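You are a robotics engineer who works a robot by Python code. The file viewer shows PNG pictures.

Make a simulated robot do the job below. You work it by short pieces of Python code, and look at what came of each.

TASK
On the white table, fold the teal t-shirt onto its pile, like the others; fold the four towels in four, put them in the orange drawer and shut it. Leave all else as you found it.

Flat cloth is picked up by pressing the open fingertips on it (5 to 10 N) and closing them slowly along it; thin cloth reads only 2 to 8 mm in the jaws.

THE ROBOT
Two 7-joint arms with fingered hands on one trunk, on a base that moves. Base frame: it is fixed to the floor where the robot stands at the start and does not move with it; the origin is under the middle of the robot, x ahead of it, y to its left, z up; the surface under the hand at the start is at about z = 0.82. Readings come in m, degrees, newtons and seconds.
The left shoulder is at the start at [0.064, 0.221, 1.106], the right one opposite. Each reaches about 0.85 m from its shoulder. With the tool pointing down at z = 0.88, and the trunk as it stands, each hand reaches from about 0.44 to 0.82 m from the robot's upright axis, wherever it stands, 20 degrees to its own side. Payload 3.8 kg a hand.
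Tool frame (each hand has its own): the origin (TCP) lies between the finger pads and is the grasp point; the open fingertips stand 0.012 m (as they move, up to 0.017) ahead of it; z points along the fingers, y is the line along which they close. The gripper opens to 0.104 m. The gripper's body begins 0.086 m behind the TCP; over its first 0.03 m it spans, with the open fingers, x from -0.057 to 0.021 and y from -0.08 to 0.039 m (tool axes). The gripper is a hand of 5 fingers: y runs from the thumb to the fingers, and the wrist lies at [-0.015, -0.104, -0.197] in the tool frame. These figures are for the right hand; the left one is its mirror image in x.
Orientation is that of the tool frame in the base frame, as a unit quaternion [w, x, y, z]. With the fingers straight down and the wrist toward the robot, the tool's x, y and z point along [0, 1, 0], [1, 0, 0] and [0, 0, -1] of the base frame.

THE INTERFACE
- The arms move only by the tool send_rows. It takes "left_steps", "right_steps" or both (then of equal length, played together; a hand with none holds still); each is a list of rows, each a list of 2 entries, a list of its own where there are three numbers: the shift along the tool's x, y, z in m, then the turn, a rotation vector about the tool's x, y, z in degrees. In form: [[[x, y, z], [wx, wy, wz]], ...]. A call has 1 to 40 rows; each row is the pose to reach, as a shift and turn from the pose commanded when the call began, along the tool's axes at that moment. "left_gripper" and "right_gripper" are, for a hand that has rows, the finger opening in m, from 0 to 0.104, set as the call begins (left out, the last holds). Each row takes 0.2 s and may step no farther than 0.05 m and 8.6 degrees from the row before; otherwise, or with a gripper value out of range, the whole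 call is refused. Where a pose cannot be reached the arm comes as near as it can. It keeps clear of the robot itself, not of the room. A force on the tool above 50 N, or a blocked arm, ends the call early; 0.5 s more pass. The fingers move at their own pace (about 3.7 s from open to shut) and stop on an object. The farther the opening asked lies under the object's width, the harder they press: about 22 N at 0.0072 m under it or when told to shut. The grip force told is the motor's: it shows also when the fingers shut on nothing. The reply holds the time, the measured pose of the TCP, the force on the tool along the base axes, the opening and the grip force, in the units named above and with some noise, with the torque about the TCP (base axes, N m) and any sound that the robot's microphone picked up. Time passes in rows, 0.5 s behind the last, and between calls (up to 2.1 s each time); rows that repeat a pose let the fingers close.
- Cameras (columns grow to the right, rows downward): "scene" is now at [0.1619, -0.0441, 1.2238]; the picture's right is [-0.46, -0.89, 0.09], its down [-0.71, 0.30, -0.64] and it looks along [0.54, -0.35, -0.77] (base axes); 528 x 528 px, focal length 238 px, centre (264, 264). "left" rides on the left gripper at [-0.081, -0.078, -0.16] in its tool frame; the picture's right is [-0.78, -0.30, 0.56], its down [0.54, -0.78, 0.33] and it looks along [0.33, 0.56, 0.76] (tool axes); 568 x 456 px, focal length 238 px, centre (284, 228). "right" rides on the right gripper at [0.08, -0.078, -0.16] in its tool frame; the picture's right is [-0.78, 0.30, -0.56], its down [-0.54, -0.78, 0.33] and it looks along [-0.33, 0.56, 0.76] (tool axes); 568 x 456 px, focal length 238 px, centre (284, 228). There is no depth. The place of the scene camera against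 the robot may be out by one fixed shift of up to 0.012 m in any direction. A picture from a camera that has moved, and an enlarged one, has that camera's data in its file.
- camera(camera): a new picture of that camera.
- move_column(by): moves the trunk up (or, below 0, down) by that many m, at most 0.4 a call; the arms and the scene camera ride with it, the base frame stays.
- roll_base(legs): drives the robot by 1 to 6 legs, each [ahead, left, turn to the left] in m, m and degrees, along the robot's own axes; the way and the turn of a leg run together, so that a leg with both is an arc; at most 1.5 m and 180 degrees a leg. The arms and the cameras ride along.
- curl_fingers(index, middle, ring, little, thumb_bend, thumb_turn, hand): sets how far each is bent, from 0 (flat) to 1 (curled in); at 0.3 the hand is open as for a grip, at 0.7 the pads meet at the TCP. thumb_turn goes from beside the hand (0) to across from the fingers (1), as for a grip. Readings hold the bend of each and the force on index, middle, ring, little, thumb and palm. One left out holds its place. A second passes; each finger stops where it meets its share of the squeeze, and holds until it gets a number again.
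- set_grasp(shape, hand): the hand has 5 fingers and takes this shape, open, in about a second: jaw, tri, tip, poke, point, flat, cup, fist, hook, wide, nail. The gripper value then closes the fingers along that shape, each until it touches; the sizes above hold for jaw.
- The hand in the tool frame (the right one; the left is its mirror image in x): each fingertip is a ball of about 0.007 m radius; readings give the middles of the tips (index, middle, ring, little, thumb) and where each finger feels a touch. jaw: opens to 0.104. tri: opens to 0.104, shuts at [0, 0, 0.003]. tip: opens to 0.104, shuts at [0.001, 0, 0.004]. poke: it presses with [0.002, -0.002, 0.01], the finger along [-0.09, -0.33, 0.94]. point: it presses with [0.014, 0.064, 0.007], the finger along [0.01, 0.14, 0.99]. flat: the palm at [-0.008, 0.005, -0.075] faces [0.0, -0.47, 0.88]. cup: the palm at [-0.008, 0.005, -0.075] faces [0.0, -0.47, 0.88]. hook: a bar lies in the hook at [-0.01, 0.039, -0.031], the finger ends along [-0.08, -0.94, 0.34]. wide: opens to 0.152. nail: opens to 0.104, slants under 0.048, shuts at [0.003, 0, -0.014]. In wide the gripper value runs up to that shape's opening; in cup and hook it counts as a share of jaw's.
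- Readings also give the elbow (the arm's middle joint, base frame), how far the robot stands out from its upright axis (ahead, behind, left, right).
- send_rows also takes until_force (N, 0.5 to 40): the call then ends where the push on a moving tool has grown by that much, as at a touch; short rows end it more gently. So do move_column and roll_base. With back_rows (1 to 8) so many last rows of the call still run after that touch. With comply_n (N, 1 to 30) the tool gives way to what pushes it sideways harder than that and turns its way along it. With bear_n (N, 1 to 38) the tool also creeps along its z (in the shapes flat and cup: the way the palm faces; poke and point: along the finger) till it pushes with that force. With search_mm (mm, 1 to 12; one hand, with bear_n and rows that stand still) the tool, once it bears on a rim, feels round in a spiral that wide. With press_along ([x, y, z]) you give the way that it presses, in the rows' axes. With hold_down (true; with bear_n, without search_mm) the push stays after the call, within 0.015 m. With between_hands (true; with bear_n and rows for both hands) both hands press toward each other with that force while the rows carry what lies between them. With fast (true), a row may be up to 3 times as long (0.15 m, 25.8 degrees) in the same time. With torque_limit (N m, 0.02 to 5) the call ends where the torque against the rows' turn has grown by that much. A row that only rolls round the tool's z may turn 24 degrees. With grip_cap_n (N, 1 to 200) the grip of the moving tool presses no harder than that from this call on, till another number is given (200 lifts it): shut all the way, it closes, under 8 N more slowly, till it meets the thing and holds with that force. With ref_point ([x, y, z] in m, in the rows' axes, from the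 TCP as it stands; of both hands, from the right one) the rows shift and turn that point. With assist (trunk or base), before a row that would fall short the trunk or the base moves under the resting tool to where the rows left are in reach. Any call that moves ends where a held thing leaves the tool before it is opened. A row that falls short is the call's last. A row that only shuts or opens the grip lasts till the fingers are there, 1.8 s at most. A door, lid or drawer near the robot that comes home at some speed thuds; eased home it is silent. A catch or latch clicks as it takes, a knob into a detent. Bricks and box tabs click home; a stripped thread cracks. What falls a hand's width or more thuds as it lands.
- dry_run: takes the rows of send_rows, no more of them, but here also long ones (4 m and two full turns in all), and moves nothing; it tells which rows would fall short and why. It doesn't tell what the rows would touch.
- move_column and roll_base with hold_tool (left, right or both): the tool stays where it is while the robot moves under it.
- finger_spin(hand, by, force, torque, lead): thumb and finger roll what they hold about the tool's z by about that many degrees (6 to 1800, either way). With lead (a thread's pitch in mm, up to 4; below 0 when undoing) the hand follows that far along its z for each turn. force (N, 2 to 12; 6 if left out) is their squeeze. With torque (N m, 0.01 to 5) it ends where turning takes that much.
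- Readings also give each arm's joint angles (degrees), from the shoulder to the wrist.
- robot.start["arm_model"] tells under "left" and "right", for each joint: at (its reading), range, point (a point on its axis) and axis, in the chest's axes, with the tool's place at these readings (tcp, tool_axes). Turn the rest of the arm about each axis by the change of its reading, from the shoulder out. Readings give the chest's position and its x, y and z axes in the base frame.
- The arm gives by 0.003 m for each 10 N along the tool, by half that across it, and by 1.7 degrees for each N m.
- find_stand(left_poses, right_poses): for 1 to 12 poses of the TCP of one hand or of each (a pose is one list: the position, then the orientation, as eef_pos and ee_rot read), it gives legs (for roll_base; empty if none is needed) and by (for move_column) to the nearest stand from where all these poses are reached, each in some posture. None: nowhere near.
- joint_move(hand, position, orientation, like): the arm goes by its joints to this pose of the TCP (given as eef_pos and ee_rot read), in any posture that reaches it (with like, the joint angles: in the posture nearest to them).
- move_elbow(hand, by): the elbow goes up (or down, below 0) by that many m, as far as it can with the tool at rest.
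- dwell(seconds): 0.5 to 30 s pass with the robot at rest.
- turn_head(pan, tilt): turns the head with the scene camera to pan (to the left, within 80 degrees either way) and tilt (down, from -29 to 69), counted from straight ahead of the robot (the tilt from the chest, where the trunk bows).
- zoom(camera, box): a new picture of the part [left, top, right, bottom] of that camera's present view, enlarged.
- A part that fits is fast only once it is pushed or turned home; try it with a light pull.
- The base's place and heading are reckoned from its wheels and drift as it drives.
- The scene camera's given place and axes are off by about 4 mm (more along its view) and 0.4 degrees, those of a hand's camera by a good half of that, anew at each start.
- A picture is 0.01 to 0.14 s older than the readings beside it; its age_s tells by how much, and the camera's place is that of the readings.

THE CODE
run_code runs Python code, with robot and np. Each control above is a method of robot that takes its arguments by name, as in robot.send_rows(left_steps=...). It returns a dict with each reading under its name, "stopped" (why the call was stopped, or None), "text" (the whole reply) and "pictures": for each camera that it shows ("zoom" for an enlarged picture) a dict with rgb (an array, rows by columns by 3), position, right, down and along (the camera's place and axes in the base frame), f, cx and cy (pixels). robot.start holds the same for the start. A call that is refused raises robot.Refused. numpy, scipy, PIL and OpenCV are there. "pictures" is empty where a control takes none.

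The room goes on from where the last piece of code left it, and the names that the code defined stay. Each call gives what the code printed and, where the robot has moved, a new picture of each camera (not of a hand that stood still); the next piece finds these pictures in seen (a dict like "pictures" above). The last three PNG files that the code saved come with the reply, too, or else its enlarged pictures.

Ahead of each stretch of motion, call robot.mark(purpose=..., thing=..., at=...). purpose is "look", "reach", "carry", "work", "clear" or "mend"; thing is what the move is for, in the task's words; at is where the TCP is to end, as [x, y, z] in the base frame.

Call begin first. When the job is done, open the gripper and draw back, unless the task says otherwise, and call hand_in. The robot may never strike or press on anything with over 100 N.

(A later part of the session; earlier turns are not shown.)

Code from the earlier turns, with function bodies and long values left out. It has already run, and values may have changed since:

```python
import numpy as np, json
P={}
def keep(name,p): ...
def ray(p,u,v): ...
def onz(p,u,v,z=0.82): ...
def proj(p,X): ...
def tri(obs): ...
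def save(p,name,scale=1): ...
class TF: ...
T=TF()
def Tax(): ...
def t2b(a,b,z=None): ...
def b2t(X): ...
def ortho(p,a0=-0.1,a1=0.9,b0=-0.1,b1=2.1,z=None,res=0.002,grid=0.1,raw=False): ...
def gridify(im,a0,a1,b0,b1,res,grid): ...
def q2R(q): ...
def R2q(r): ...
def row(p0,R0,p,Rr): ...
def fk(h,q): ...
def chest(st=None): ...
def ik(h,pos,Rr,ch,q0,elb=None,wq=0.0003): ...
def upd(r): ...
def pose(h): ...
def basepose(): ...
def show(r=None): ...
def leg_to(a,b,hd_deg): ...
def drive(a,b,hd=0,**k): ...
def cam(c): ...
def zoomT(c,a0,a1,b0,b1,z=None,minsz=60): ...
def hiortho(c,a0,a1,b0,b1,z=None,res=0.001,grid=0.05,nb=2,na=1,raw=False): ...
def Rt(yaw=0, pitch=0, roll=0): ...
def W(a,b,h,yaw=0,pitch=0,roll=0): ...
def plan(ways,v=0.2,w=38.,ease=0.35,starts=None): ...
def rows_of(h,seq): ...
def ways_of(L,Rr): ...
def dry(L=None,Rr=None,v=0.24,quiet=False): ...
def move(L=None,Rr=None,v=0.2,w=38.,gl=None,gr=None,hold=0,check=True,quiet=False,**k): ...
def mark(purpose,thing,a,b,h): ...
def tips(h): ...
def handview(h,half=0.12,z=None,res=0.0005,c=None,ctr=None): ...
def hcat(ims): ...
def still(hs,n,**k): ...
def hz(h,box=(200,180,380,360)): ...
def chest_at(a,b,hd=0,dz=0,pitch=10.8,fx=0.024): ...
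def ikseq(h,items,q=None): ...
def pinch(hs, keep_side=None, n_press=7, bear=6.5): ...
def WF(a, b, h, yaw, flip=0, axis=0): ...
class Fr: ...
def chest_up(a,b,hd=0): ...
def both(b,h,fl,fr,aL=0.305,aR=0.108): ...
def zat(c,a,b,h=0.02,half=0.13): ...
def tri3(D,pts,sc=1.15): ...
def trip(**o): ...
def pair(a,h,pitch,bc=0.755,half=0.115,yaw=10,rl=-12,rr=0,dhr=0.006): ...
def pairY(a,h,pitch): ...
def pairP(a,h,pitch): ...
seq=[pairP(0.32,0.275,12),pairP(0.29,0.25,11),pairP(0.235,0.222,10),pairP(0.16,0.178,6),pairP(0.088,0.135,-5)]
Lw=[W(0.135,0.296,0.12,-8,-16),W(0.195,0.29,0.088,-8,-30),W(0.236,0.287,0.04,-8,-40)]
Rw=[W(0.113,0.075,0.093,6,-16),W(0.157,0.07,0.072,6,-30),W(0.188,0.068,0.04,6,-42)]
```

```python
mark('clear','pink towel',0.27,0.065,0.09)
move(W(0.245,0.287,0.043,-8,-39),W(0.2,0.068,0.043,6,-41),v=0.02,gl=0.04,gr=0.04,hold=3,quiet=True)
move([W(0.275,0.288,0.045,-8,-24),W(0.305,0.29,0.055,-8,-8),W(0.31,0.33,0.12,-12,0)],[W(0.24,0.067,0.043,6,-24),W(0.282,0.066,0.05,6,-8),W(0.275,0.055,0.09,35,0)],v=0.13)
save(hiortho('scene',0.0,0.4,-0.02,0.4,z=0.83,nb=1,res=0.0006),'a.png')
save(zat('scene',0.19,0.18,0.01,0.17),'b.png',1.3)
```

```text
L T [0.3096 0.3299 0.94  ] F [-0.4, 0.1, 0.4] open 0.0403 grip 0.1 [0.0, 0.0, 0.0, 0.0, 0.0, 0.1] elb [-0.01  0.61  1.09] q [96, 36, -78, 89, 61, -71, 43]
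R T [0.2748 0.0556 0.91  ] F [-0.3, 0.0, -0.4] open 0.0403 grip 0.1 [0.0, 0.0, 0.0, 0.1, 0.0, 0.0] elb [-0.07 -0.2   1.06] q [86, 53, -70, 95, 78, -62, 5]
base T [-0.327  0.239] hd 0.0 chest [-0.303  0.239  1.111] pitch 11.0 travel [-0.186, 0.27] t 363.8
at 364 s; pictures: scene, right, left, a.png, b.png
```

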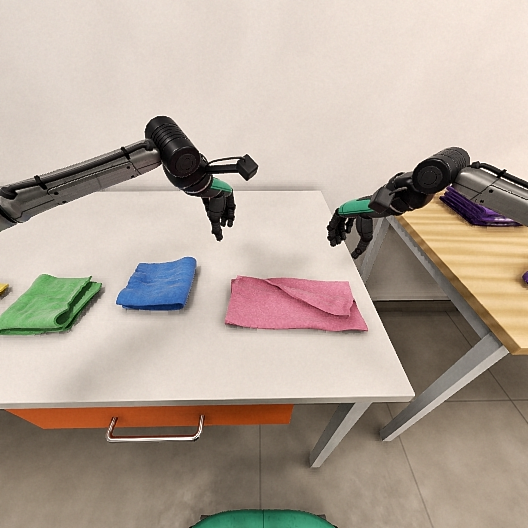

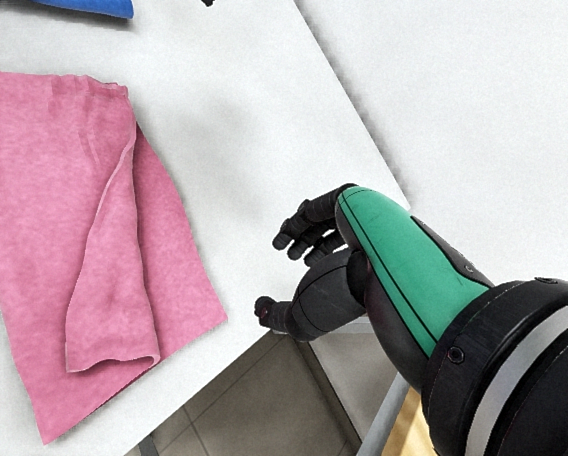

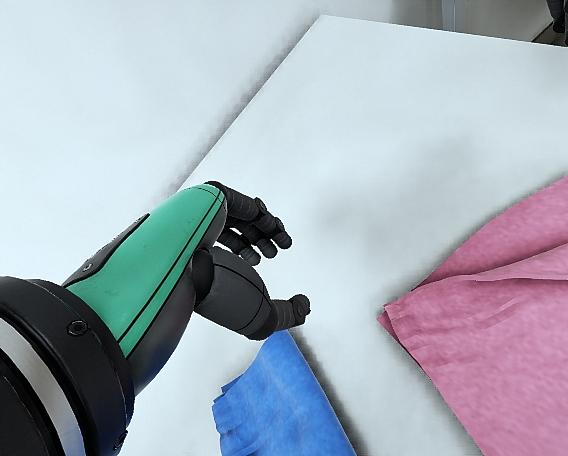

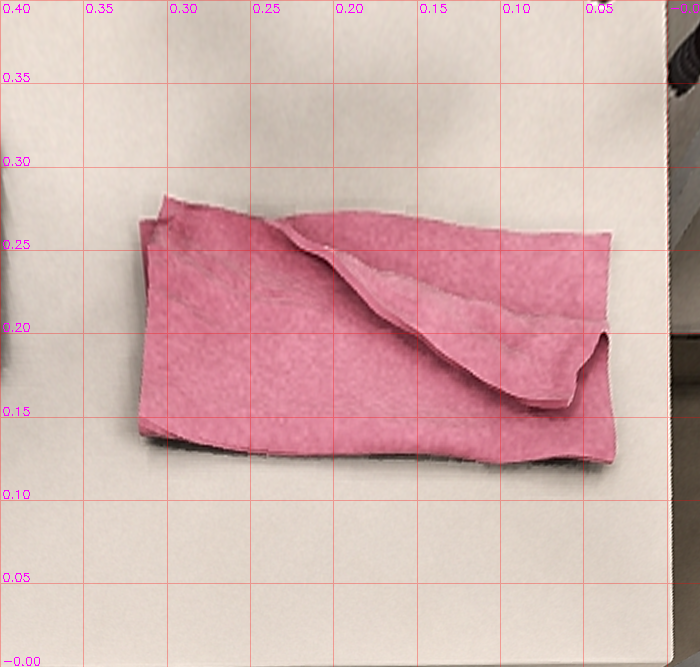

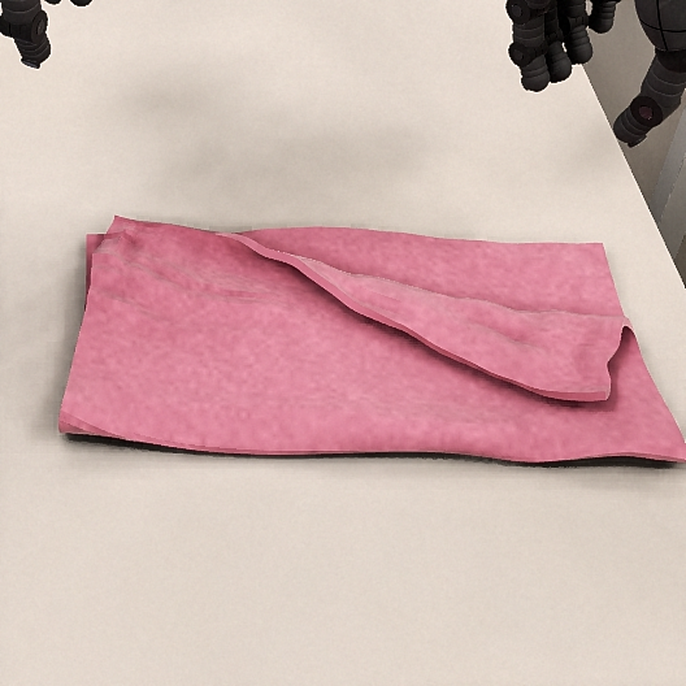

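```python
import inspect
for c in ['scene','left','right']: cam(c)
```

```text
at 364 s; pictures: none, as the robot has not moved
```

```python
save(hcat([P['scene']['rgb'],P['left']['rgb'],P['right']['rgb']]),'all.png',1)
i1=hiortho('scene',0.05,0.37,-0.02,0.38,z=0.835,res=0.0005,grid=0.02,nb=1)
save(i1,'o1.png',1)
i2=hiortho('right',0.05,0.37,-0.02,0.38,z=0.835,res=0.0005,grid=0.02,nb=1)
save(i2,'o2.png',1)
```

```text
at 364 s; pictures: all.png, o1.png, o2.png
```

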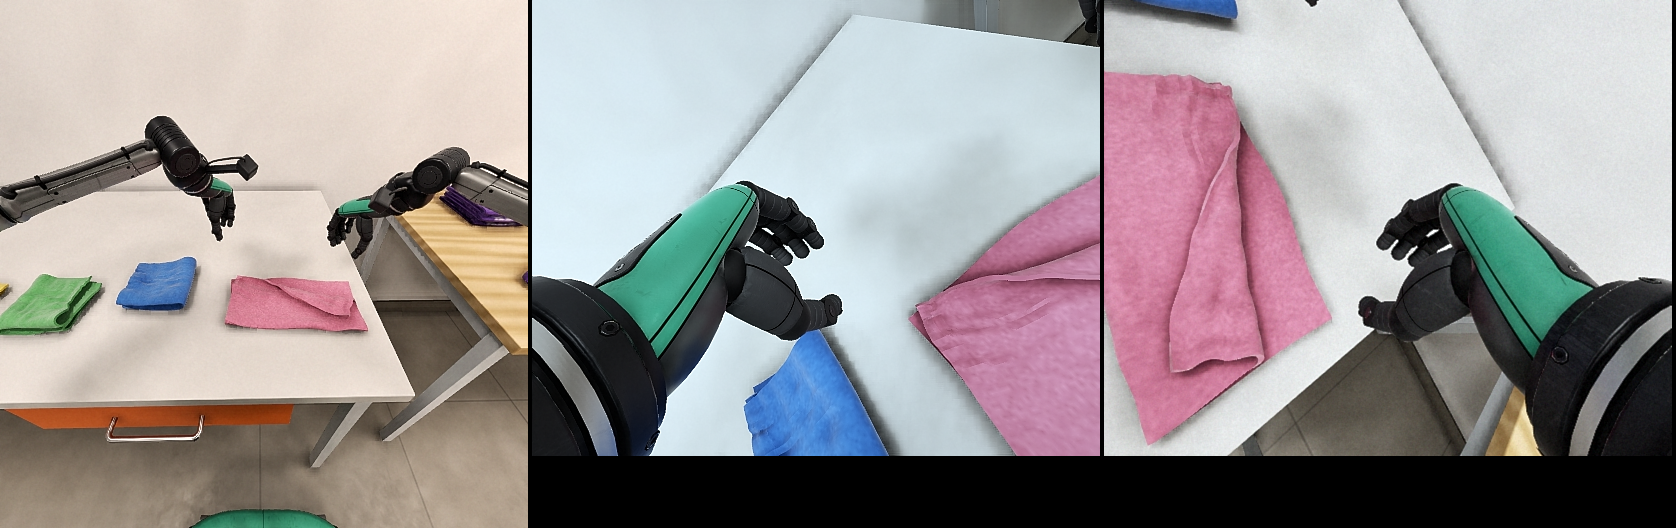

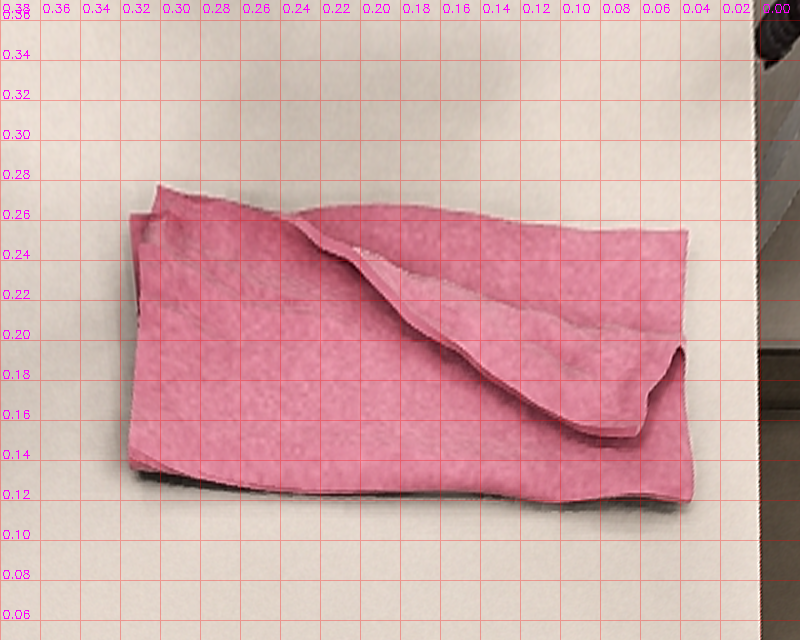

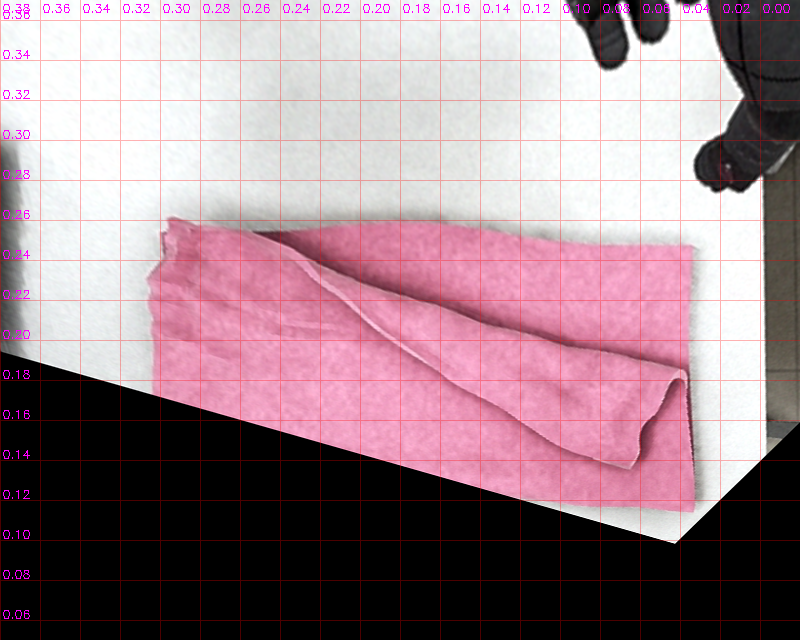

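```python
def ray_tri(items,z):
    # items: {cam:(a,b)} as seen in ortho at height z
    obs=[]
    for c,(a,b) in items.items():
        u,v=proj(P[c],t2b(a,b,z)); obs.append((P[c],u,v))
    X,e=tri(obs); t=b2t(X); t[2]-=T.z; return t.round(4),e
print('flap corner',ray_tri({'scene':(0.152,0.061),'right':(0.136,0.064)},0.835))
print('far right corner',ray_tri({'scene':(0.255,0.037),'right':(0.248,0.034)},0.835))
print('near right corner',ray_tri({'scene':(0.119,0.034),'right':(0.114,0.034)},0.835))
print('crease',ray_tri({'scene':(0.198,0.039),'right':(0.184,0.039)},0.835))
print('left far top',ray_tri({'scene':(0.277,0.301),'right':(0.262,0.296)},0.835))
for c in P: print(c,b2t(P[c]['position']).round(3))
a=zat('scene',0.18,0.09,0.02,0.09); b=zat('right',0.18,0.09,0.02,0.09); c=zat('left',0.2,0.15,0.02,0.12)
save(hcat([a['rgb'],b['rgb'],c['rgb']]),'z.png',1)
print(tips('right'))
```

```text
flap corner (array([0.1388, 0.0667, 0.0319]), [array([1. , 0.3]), array([ 0.4, -3.5])])
far right corner (array([0.2468, 0.0379, 0.0218]), [array([1.3, 0.4]), array([-0.1, -3.3])])
near right corner (array([0.1154, 0.0358, 0.0201]), [array([0.5, 0.1]), array([ 0.2, -1.8])])
crease (array([0.1837, 0.0441, 0.0307]), [array([1.4, 0.3]), array([-0.1, -4.1])])
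left far top (array([0.2645, 0.2971, 0.0202]), [array([1.1, 2. ]), array([ 2.5, -4.6])])
s_scene [-0.308  0.531  1.224]
s_right [-0.065  0.239  1.087]
s_left [-0.014  0.573  1.294]
h1 [-0.345  0.624  1.234]
z_pile [-0.345  0.624  1.234]
z_crump [-0.345  0.624  1.234]
z_shirt [-0.345  0.624  1.234]
z1 [-0.345  0.624  1.234]
z2 [-0.014  0.573  1.294]
scene [-0.144  0.238  1.236]
h2 [-0.384  0.903  1.238]
z_pile2 [-0.384  0.903  1.238]
z_sl [-0.384  0.903  1.238]
left [0.216 0.268 1.1  ]
right [0.164 0.077 1.07 ]
l1 [-0.033  1.08   1.051]
r1 [0.091 0.73  1.05 ]
pile_done [-0.127  1.535  1.424]
[[0.29309752 0.075599   0.90614872]
 [0.30379406 0.06172513 0.90614641]
 [0.31361017 0.04946168 0.91043379]
 [0.32415099 0.03739312 0.92252225]
 [0.25122341 0.03881767 0.90662105]]
at 364 s; pictures: z.png
```

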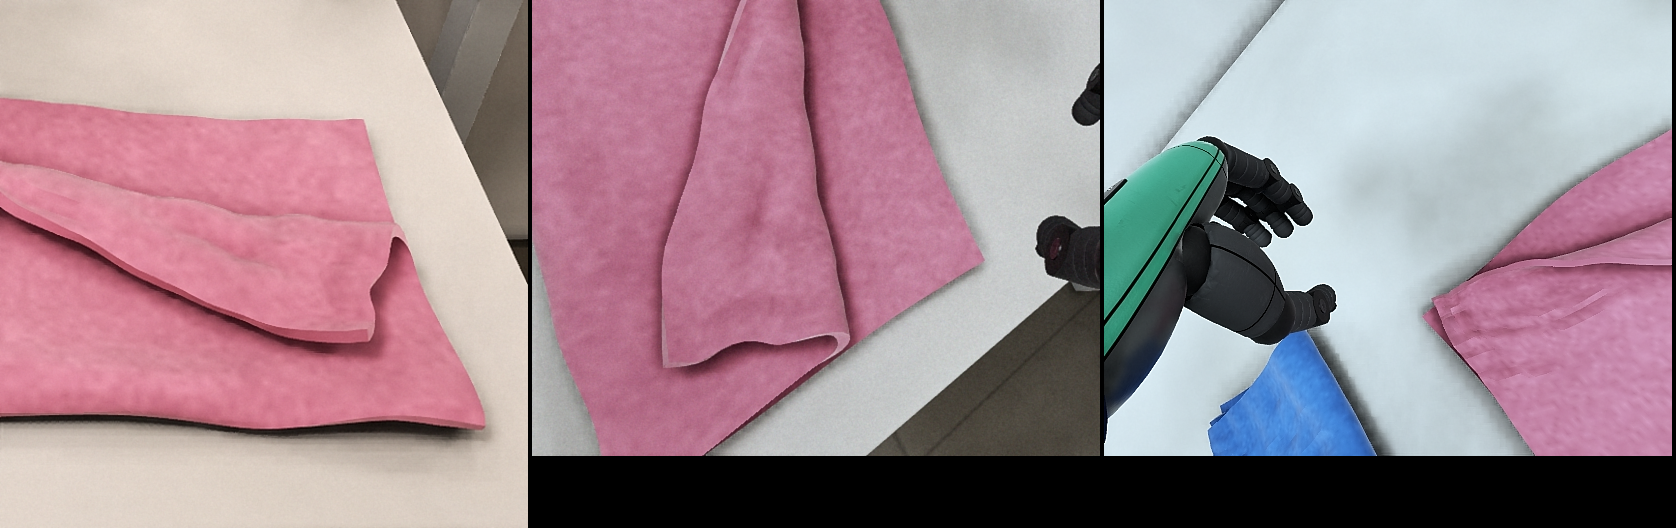

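```python
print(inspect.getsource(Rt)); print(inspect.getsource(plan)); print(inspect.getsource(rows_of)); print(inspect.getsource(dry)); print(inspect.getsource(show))
Rr=[W(0.20,0.085,0.085,8,3),W(0.136,0.113,0.055,-20,7),W(0.132,0.114,0.028,-20,7)]
L=[W(0.20,0.58,0.16,-12,0)]
print(dry(L,Rr))
print(dry(L,Rr+[W(0.178,0.098,0.022,-20,2)]))
```

```text
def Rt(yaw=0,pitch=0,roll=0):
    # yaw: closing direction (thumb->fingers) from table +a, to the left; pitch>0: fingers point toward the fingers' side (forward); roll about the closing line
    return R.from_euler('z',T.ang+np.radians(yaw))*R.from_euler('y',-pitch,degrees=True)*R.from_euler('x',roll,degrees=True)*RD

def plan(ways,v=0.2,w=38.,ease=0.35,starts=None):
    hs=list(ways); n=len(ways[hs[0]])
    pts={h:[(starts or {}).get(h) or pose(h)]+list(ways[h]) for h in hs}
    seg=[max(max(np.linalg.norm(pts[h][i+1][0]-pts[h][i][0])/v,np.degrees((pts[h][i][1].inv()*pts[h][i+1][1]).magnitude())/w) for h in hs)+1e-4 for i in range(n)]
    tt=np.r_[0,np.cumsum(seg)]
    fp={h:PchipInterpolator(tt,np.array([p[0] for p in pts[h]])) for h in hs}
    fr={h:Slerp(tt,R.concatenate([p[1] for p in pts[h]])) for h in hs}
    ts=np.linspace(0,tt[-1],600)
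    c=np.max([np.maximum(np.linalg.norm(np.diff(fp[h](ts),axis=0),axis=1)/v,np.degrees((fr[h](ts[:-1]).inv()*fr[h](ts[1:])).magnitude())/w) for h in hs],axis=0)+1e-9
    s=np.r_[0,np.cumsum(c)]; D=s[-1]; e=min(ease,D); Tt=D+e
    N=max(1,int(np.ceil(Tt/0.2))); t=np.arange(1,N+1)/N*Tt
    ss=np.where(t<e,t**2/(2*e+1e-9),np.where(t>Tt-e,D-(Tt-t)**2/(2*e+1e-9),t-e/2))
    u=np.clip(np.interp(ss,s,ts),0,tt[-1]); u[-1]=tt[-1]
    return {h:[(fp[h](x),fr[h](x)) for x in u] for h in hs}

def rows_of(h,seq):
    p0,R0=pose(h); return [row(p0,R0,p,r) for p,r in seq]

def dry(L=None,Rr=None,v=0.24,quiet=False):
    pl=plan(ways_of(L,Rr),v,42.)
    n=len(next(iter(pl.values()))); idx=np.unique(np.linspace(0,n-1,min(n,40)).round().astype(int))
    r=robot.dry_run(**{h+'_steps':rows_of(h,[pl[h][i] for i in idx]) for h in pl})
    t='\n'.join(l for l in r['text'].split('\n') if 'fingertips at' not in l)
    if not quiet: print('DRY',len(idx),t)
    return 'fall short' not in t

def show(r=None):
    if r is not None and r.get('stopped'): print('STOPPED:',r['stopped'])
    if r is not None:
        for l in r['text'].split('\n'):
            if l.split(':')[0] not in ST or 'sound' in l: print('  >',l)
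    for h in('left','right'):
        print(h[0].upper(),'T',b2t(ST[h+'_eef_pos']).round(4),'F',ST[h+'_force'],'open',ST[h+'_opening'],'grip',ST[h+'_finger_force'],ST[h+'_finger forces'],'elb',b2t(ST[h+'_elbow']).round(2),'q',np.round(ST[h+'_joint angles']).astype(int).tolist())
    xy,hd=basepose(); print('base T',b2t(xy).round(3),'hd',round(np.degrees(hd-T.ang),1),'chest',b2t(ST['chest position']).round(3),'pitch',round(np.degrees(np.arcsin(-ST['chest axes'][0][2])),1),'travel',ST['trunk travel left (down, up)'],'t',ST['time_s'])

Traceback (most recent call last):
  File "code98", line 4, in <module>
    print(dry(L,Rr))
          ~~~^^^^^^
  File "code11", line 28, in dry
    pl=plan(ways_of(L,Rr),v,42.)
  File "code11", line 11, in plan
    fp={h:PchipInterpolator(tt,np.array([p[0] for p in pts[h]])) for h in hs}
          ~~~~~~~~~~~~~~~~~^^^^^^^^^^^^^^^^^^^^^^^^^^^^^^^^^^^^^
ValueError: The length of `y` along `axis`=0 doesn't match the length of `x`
at 364 s; pictures: none, as the robot has not moved
```

```python
L=[W(0.27,0.42,0.14,-12,0),W(0.21,0.56,0.16,-12,0),W(0.20,0.58,0.16,-12,0)]
print(dry(L,Rr))
print(dry(L+L[-1:],Rr+[W(0.178,0.098,0.022,-20,2)]))
```

```text
DRY 9 every row is in reach
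True
DRY 11 every row is in reach
True
at 364 s; pictures: scene
```

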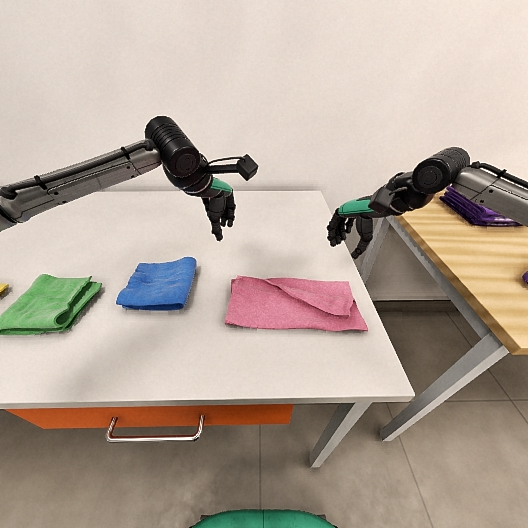

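```python
mark('mend','pink towel',0.132,0.114,0.032)
Rr=[W(0.20,0.085,0.085,8,3),W(0.136,0.113,0.058,-20,7),W(0.132,0.114,0.032,-20,7)]
r=move(L,Rr,v=0.16,gr=0.008)
print(tips('right').round(4))
save(hcat([handview('right',0.1,z=0.835),hz('right')]),'h.png',1)
save(zat('scene',0.16,0.11,0.02,0.1),'z.png',1)
```

```text
L T [0.1991 0.5798 0.9804] F [-0.6, 0.3, 0.9] open 0.0403 grip 0.2 [0.0, 0.0, 0.0, 0.1, 0.0, 0.0] elb [-0.19  0.74  1.11] q [93, 82, -69, 111, 82, -67, 18]
R T [0.1321 0.1145 0.8525] F [-0.3, 0.0, 0.0] open 0.0085 grip 0.0 [0.0, 0.0, 0.1, 0.0, 0.1, 0.0] elb [-0.06 -0.18  1.02] q [77, 47, -81, 132, 28, -102, 96]
base T [-0.327  0.239] hd 0.0 chest [-0.304  0.239  1.112] pitch 10.9 travel [-0.186, 0.27] t 366.6
[[0.1451 0.1158 0.8499]
 [0.139  0.1001 0.8503]
 [0.1323 0.0848 0.8543]
 [0.1291 0.07   0.8654]
 [0.1205 0.1189 0.8482]]
at 367 s; pictures: scene, right, left, h.png, z.png
```

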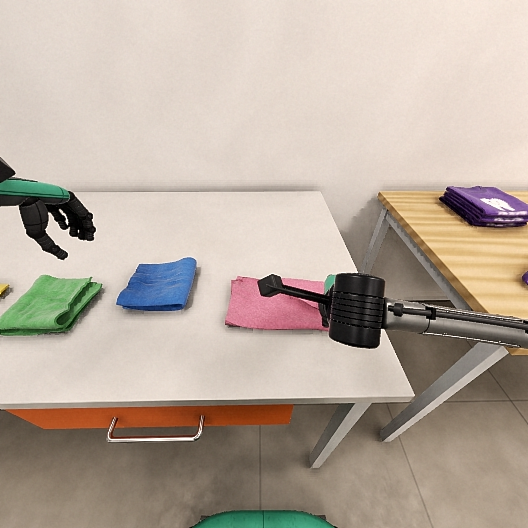

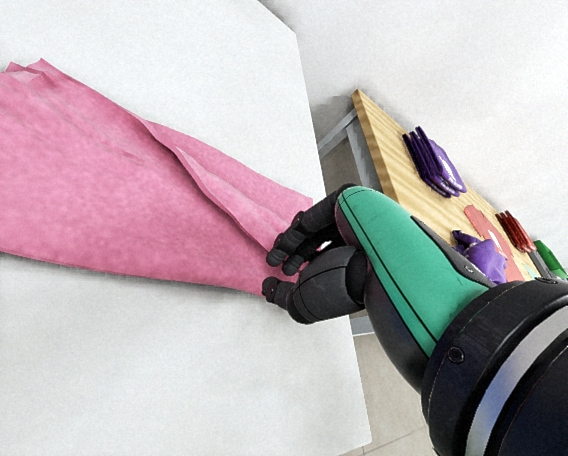

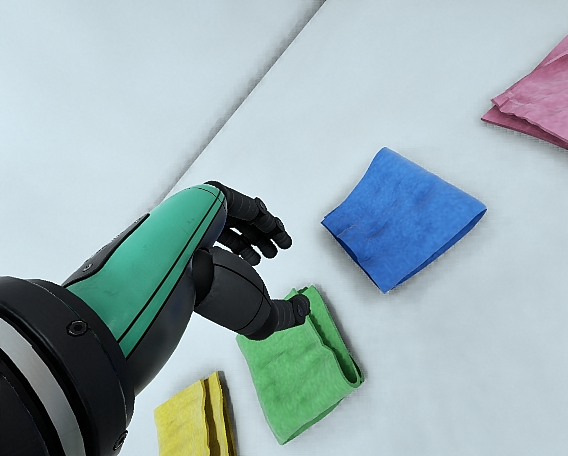

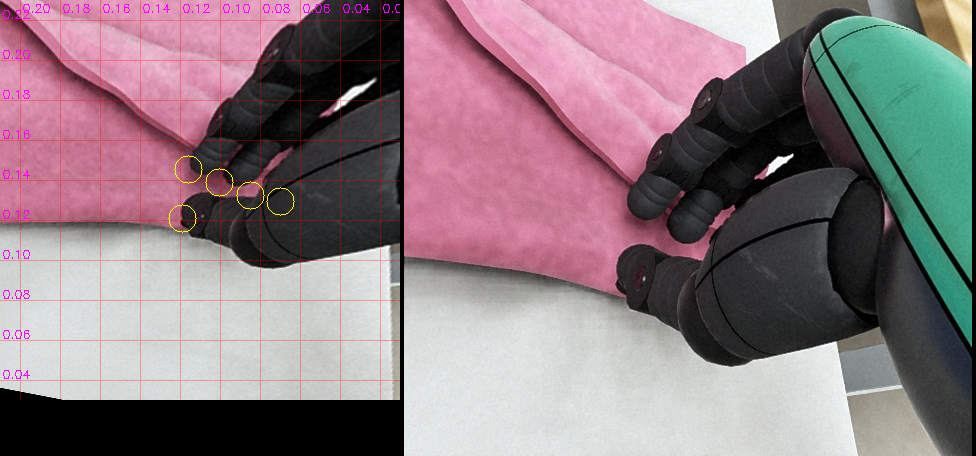

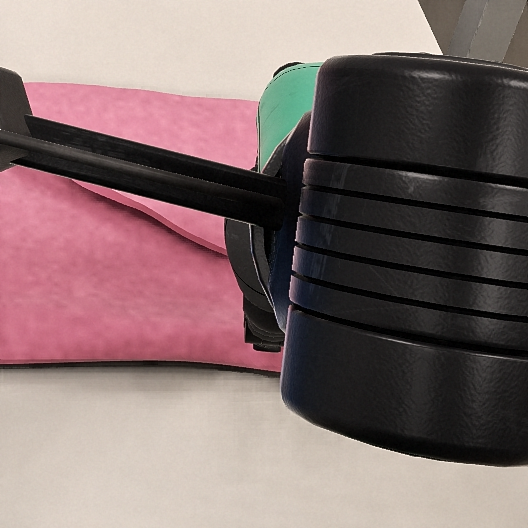

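```python
mark('mend','pink towel',0.18,0.097,0.02)
r=move(None,[W(0.136,0.113,0.024,-20,7)],v=0.05,quiet=True)
r=still(['right'],5,bear_n=4.0)
show(r); print(tips('right').round(4))
save(hz('right',(150,150,380,380)),'h.png',1)
```

```text
L T [0.1991 0.5797 0.9805] F [-0.6, 0.3, 0.7] open 0.0403 grip 0.1 [0.1, 0.0, 0.0, 0.0, 0.1, 0.1] elb [-0.19  0.74  1.11] q [93, 82, -69, 111, 82, -67, 18]
R T [0.1371 0.1122 0.8371] F [-0.5, -0.2, 2.0] open 0.0085 grip 0.1 [0.0, 0.0, 0.0, 0.0, 0.1, 0.1] elb [-0.07 -0.18  1.01] q [76, 47, -82, 130, 26, -100, 96]
base T [-0.327  0.239] hd 0.0 chest [-0.304  0.239  1.112] pitch 10.9 travel [-0.186, 0.27] t 368.7
[[0.1502 0.1135 0.8345]
 [0.1439 0.0978 0.8349]
 [0.1371 0.0825 0.8389]
 [0.1338 0.0678 0.85  ]
 [0.1256 0.1167 0.8327]]
at 369 s; pictures: scene, right, h.png
```

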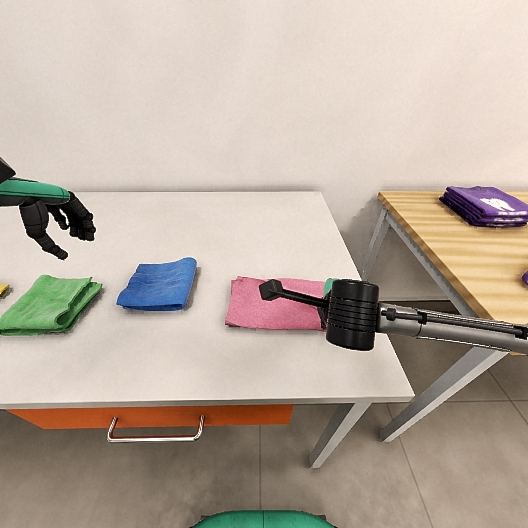

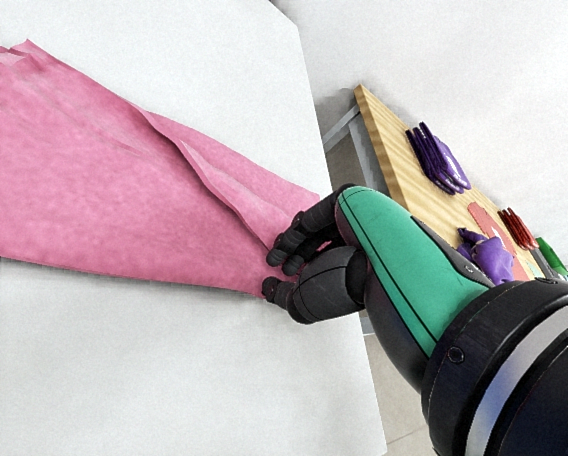

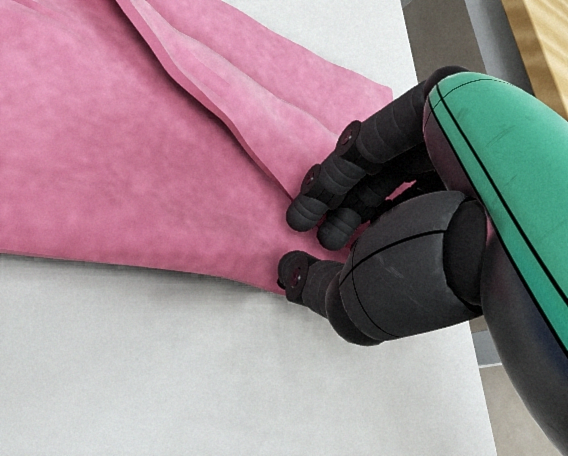

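```python
p0,R0=pose('right'); o0=0.0085
th=lambda o: np.array([0,-(0.008+o/2),0.003])
X=p0+R0.apply(th(o0)); seq=[]
for i in range(20):
    o=min(0.104,o0+0.0056*(i+1)); pit=min(7,np.degrees(np.arcsin(0.0038/(0.015+o))))
    Rn=Rt(-20,pit); seq.append((X-Rn.apply(th(o)),Rn))
r=upd(robot.send_rows(right_steps=rows_of('right',seq),right_gripper=0.104,bear_n=4.0)); show(r); print(tips('right').round(4))
save(hcat([handview('right',0.12,z=0.83),hz('right',(130,100,400,370))]),'h.png',1)
```

```text
L T [0.1989 0.5798 0.9806] F [-0.5, 0.2, 0.9] open 0.0403 grip 0.2 [0.0, 0.0, 0.0, 0.0, 0.0, 0.1] elb [-0.19  0.74  1.11] q [93, 82, -69, 111, 82, -67, 18]
R T [0.183  0.0957 0.8328] F [-1.3, 0.5, 3.9] open 0.101 grip 0.1 [0.0, 0.0, 0.1, 0.1, 0.0, 0.0] elb [-0.07 -0.18  1.02] q [76, 48, -78, 120, 33, -92, 88]
base T [-0.327  0.239] hd 0.0 chest [-0.304  0.239  1.112] pitch 10.9 travel [-0.186, 0.27] t 373.2
[[0.2408 0.081  0.8337]
 [0.2362 0.0643 0.8311]
 [0.2285 0.0494 0.8351]
 [0.2196 0.0365 0.8529]
 [0.127  0.1158 0.8278]]
at 373 s; pictures: scene, right, h.png
```

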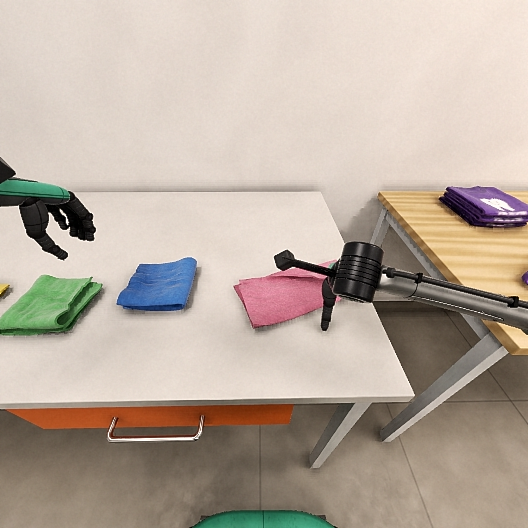

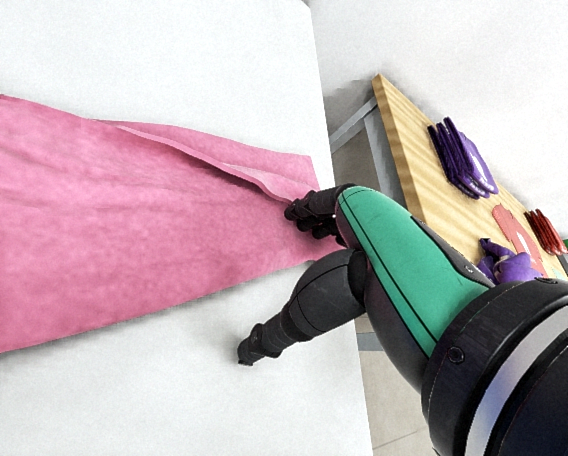

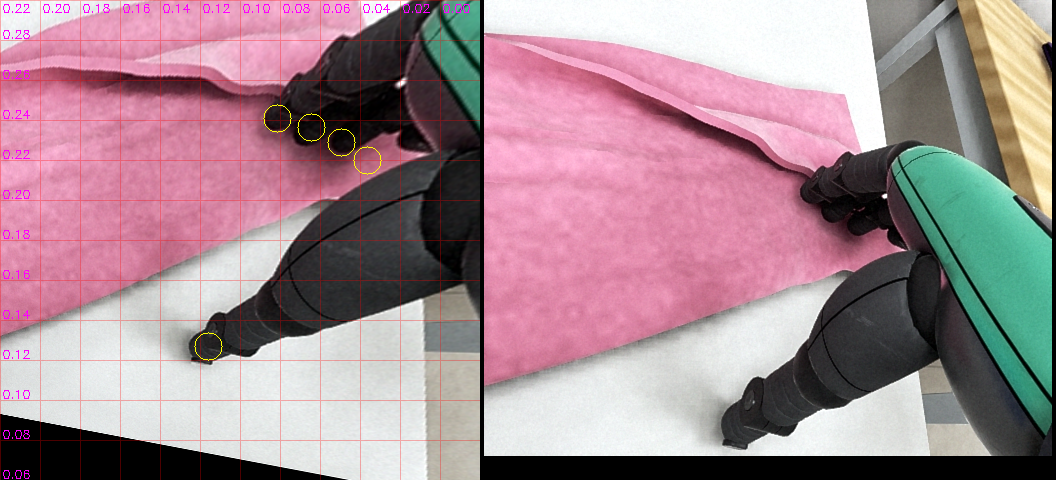

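```python
i1=hiortho('scene',0.05,0.42,-0.04,0.38,z=0.83,res=0.0007,grid=0.02,nb=1)
i2=hiortho('right',0.05,0.42,-0.04,0.38,z=0.83,res=0.0007,grid=0.02,nb=1)
save(hcat([i1,i2]),'o1.png',1.2)
cam('left'); save(P['left']['rgb'],'l.png',1.5)
```

```text
at 373 s; pictures: o1.png, l.png
```

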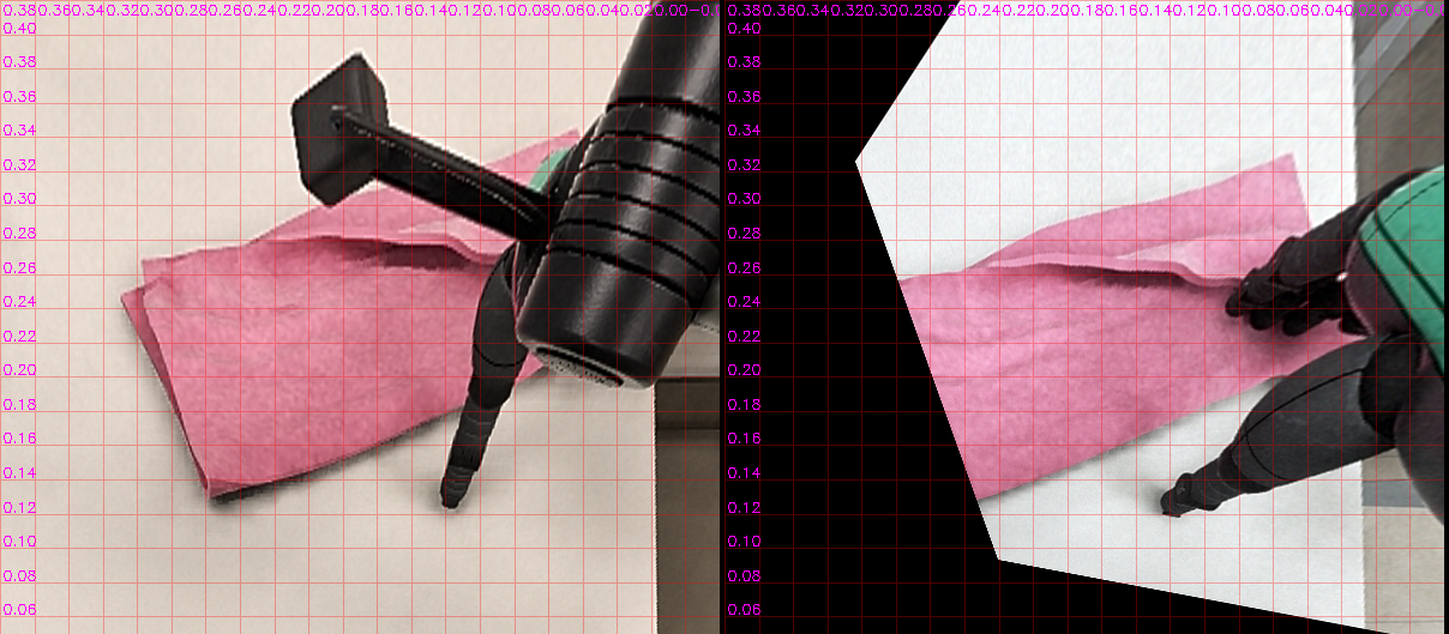

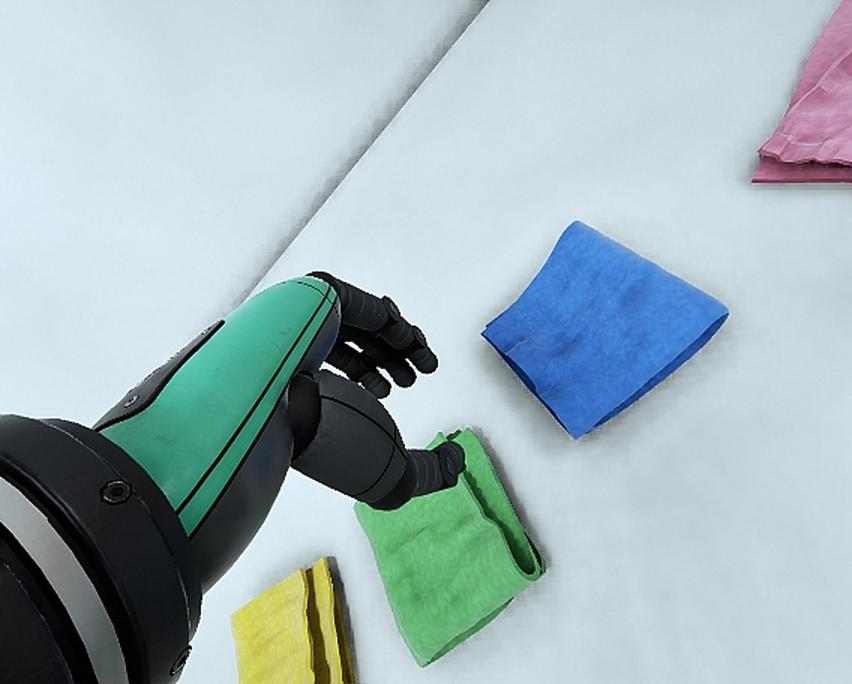

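```python
mark('mend','pink towel',0.136,0.113,0.014)
p0,R0=pose('right'); o0=0.102
X=p0+R0.apply(th(o0)); seq=[]
for i in range(22):
    o=max(0.0,o0-0.0056*(i+1)); pit=min(4.5,np.degrees(np.arcsin(0.0038/(0.015+o))))
    Rn=Rt(-20,pit); seq.append((X-Rn.apply(th(o)),Rn))
r=upd(robot.send_rows(right_steps=rows_of('right',seq),right_gripper=0.0,bear_n=6.5)); show(r); print(tips('right').round(4))
save(hcat([handview('right',0.12,z=0.83),hz('right',(130,100,400,370))]),'h.png',1)
```

```text
L T [0.1988 0.5797 0.9807] F [-0.5, 0.2, 0.9] open 0.0403 grip 0.1 [0.0, 0.0, 0.0, 0.0, 0.1, 0.0] elb [-0.19  0.74  1.11] q [93, 82, -69, 111, 82, -67, 18]
R T [0.1355 0.1127 0.8352] F [0.4, -1.0, 6.1] open 0.0015 grip 21.5 [0.0, 0.0, 0.0, 0.1, 0.1, 0.0] elb [-0.07 -0.18  1.01] q [74, 47, -79, 129, 29, -100, 94]
base T [-0.327  0.239] hd -0.1 chest [-0.304  0.239  1.112] pitch 10.9 travel [-0.186, 0.27] t 378.0
[[0.15   0.1149 0.8314]
 [0.1437 0.0984 0.8325]
 [0.1301 0.085  0.836 ]
 [0.1264 0.0693 0.8482]
 [0.1299 0.1132 0.8327]]
at 378 s; pictures: scene, right, h.png
```

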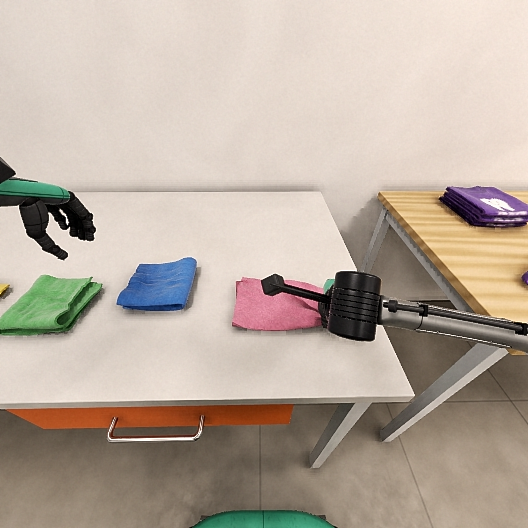

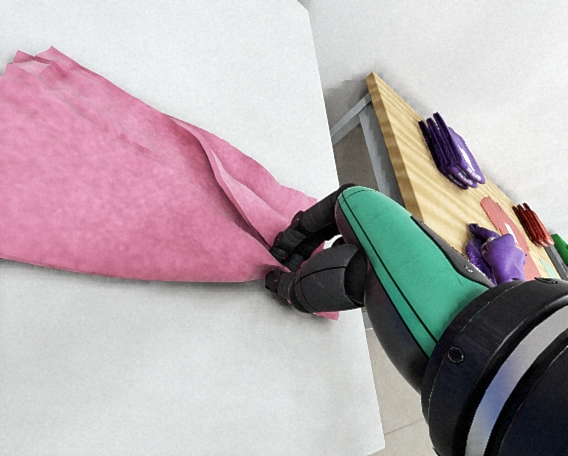

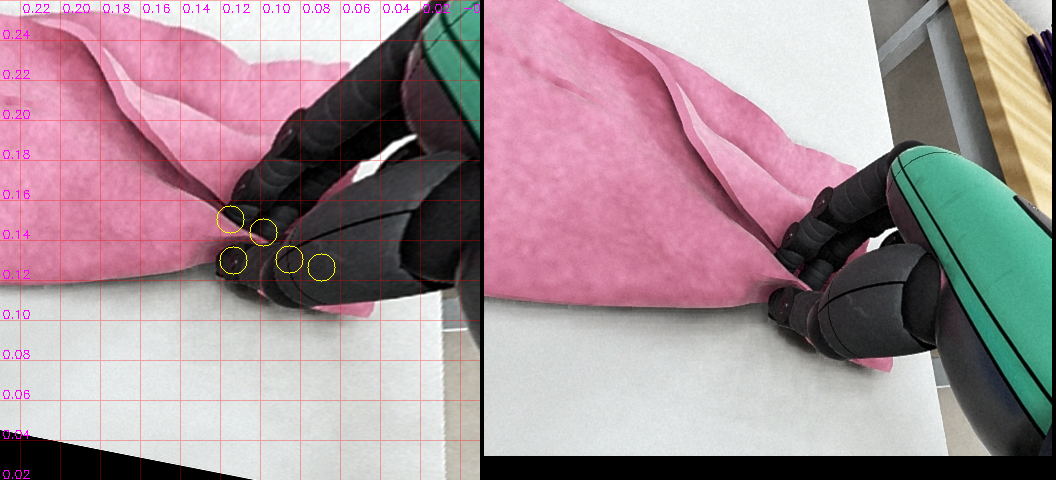

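```python
mark('mend','pink towel',0.175,0.13,0.10)
r=move(None,[W(0.14,0.114,0.04,-16,4),W(0.175,0.13,0.10,-6,0)],v=0.09,hold=1)
save(hz('right',(100,60,420,380)),'h.png',1)
```

```text
L T [0.1993 0.5797 0.9804] F [-0.6, 0.2, 1.1] open 0.0403 grip 0.0 [0.0, 0.1, 0.0, 0.0, 0.0, 0.0] elb [-0.19  0.74  1.11] q [93, 82, -69, 111, 82, -67, 18]
R T [0.1747 0.1312 0.9167] F [-0.4, 0.1, -0.3] open 0.0015 grip 21.3 [0.0, 0.0, 0.1, 0.0, 0.0, 0.0] elb [-0.05 -0.17  1.04] q [82, 45, -69, 122, 47, -94, 74]
base T [-0.327  0.239] hd 0.0 chest [-0.304  0.239  1.112] pitch 10.9 travel [-0.186, 0.27] t 379.8
at 380 s; pictures: scene, right, h.png
```

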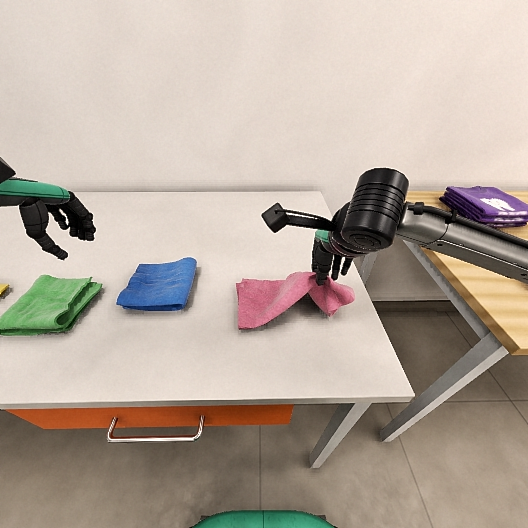

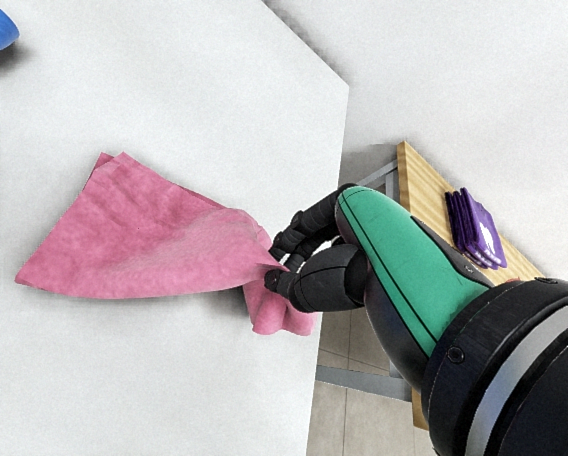

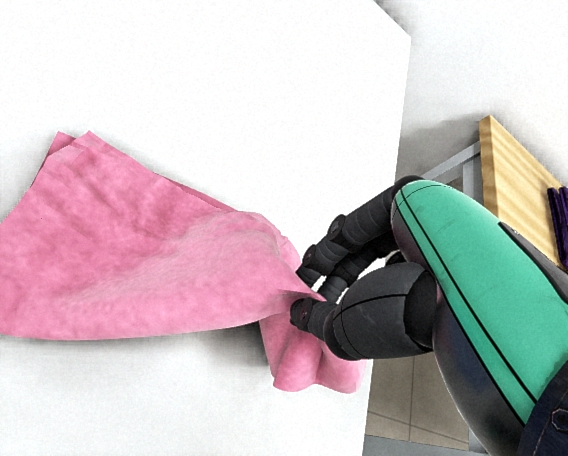

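```python
for c in ['scene','left','right']: cam(c)
a=zat('scene',0.19,0.14,0.04,0.16)
save(hcat([a['rgb'],P['left']['rgb']]),'z.png',1.3)
```

```text
at 380 s; pictures: z.png
```

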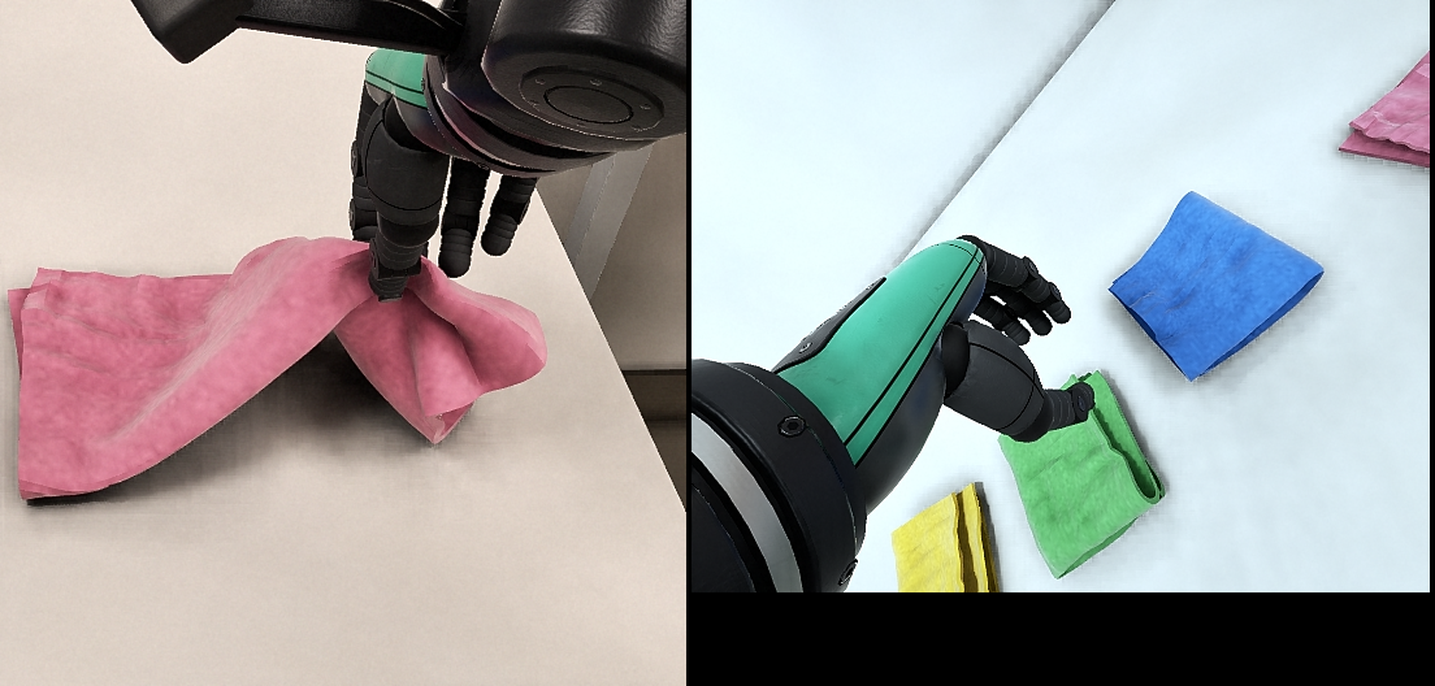

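```python
for nm,(u,v) in dict(far_right=(440,443),nl=(25,500),fl=(10,292)).items():
    print(nm,b2t(onz(a,u/1.3,v/1.3,0.823)).round(3))
for nm,(s,rr) in dict(near_right=((428,414),(253,333)),c2=((545,345),(312,332))).items():
    X,e=tri([(a,s[0]/1.3,s[1]/1.3),(P['right'],*rr)]); print(nm,b2t(X).round(3),e)
for yaw in (0,12,25):
  print(dry(None,[W(0.13,0.14,0.075,yaw*0.4,0),W(0.085,0.14,0.042,yaw*0.8,0),W(0.05,0.128,0.022,yaw,0)]))
```

```text
far_right [0.162 0.094 0.823]
nl [0.132 0.287 0.823]
fl [0.262 0.304 0.823]
near_right [0.13  0.12  0.884] [array([-4.5,  2.3]), array([3.2, 0.1])]
c2 [0.144 0.075 0.907] [array([-6.9,  6.1]), array([ 5.5, -0.7])]
DRY 5 right hand would fall short: row 5 (row 5: joint 4 at its end (1 is at the shoulder); short by 0.014 m and 0.0 degrees; the last pose is in reach with the trunk moved by 0.05 m; with assist the robot looks for a place from which the rows are in reach)
False
DRY 6 right hand would fall short: row 5, 6 (row 5: joint 4 at its end (1 is at the shoulder); short by 0.008 m and 0.0 degrees; the last pose is in reach with the trunk moved by 0.05 m; with assist the robot looks for a place from which the rows are in reach)
False
DRY 6 right hand would fall short: row 6 (row 6: joint 4 at its end (1 is at the shoulder); short by 0.014 m and 1.0 degrees; the last pose is in reach with the trunk moved by 0.05 m; with assist the robot looks for a place from which the rows are in reach)
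False
at 380 s; pictures: scene
```

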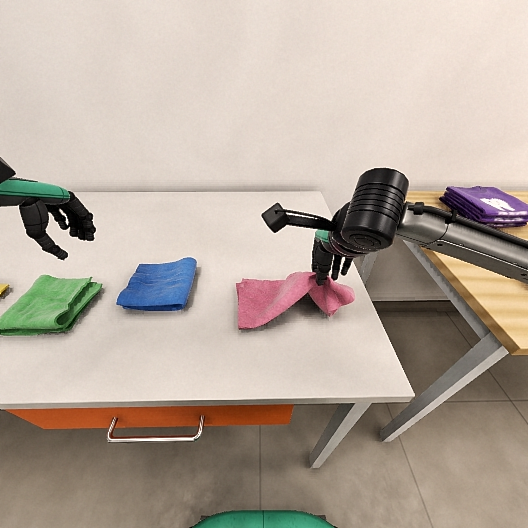

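```python
mark('reach','pink towel',0.14,0.264,0.03)
Lw=[W(0.16,0.40,0.095,-26,3),W(0.141,0.29,0.055,-30,4),W(0.14,0.264,0.032,-30,4)]
r=move(Lw,None,v=0.16,gl=0.045)
print(tips('left').round(4))
save(hcat([handview('left',0.1,z=0.826),hz('left',(130,100,400,370))]),'h.png',1)
```

```text
L T [0.1391 0.2635 0.8522] F [-0.4, 0.1, 0.9] open 0.0444 grip 0.1 [0.0, 0.1, 0.1, 0.0, 0.0, 0.0] elb [-0.05  0.65  1.04] q [84, 46, -84, 126, 44, -66, 55]
R T [0.1745 0.1311 0.9165] F [-0.2, -0.1, -0.3] open 0.0015 grip 22.0 [0.0, 0.0, 0.0, 0.0, 0.1, 0.0] elb [-0.05 -0.17  1.05] q [84, 46, -70, 122, 47, -94, 74]
base T [-0.327  0.239] hd 0.0 chest [-0.303  0.239  1.111] pitch 11.0 travel [-0.186, 0.27] t 382.9
[[0.1624 0.2432 0.8504]
 [0.1699 0.2579 0.8504]
 [0.179  0.2712 0.8536]
 [0.1878 0.2856 0.8669]
 [0.1132 0.279  0.8476]]
at 383 s; pictures: scene, left, h.png
```

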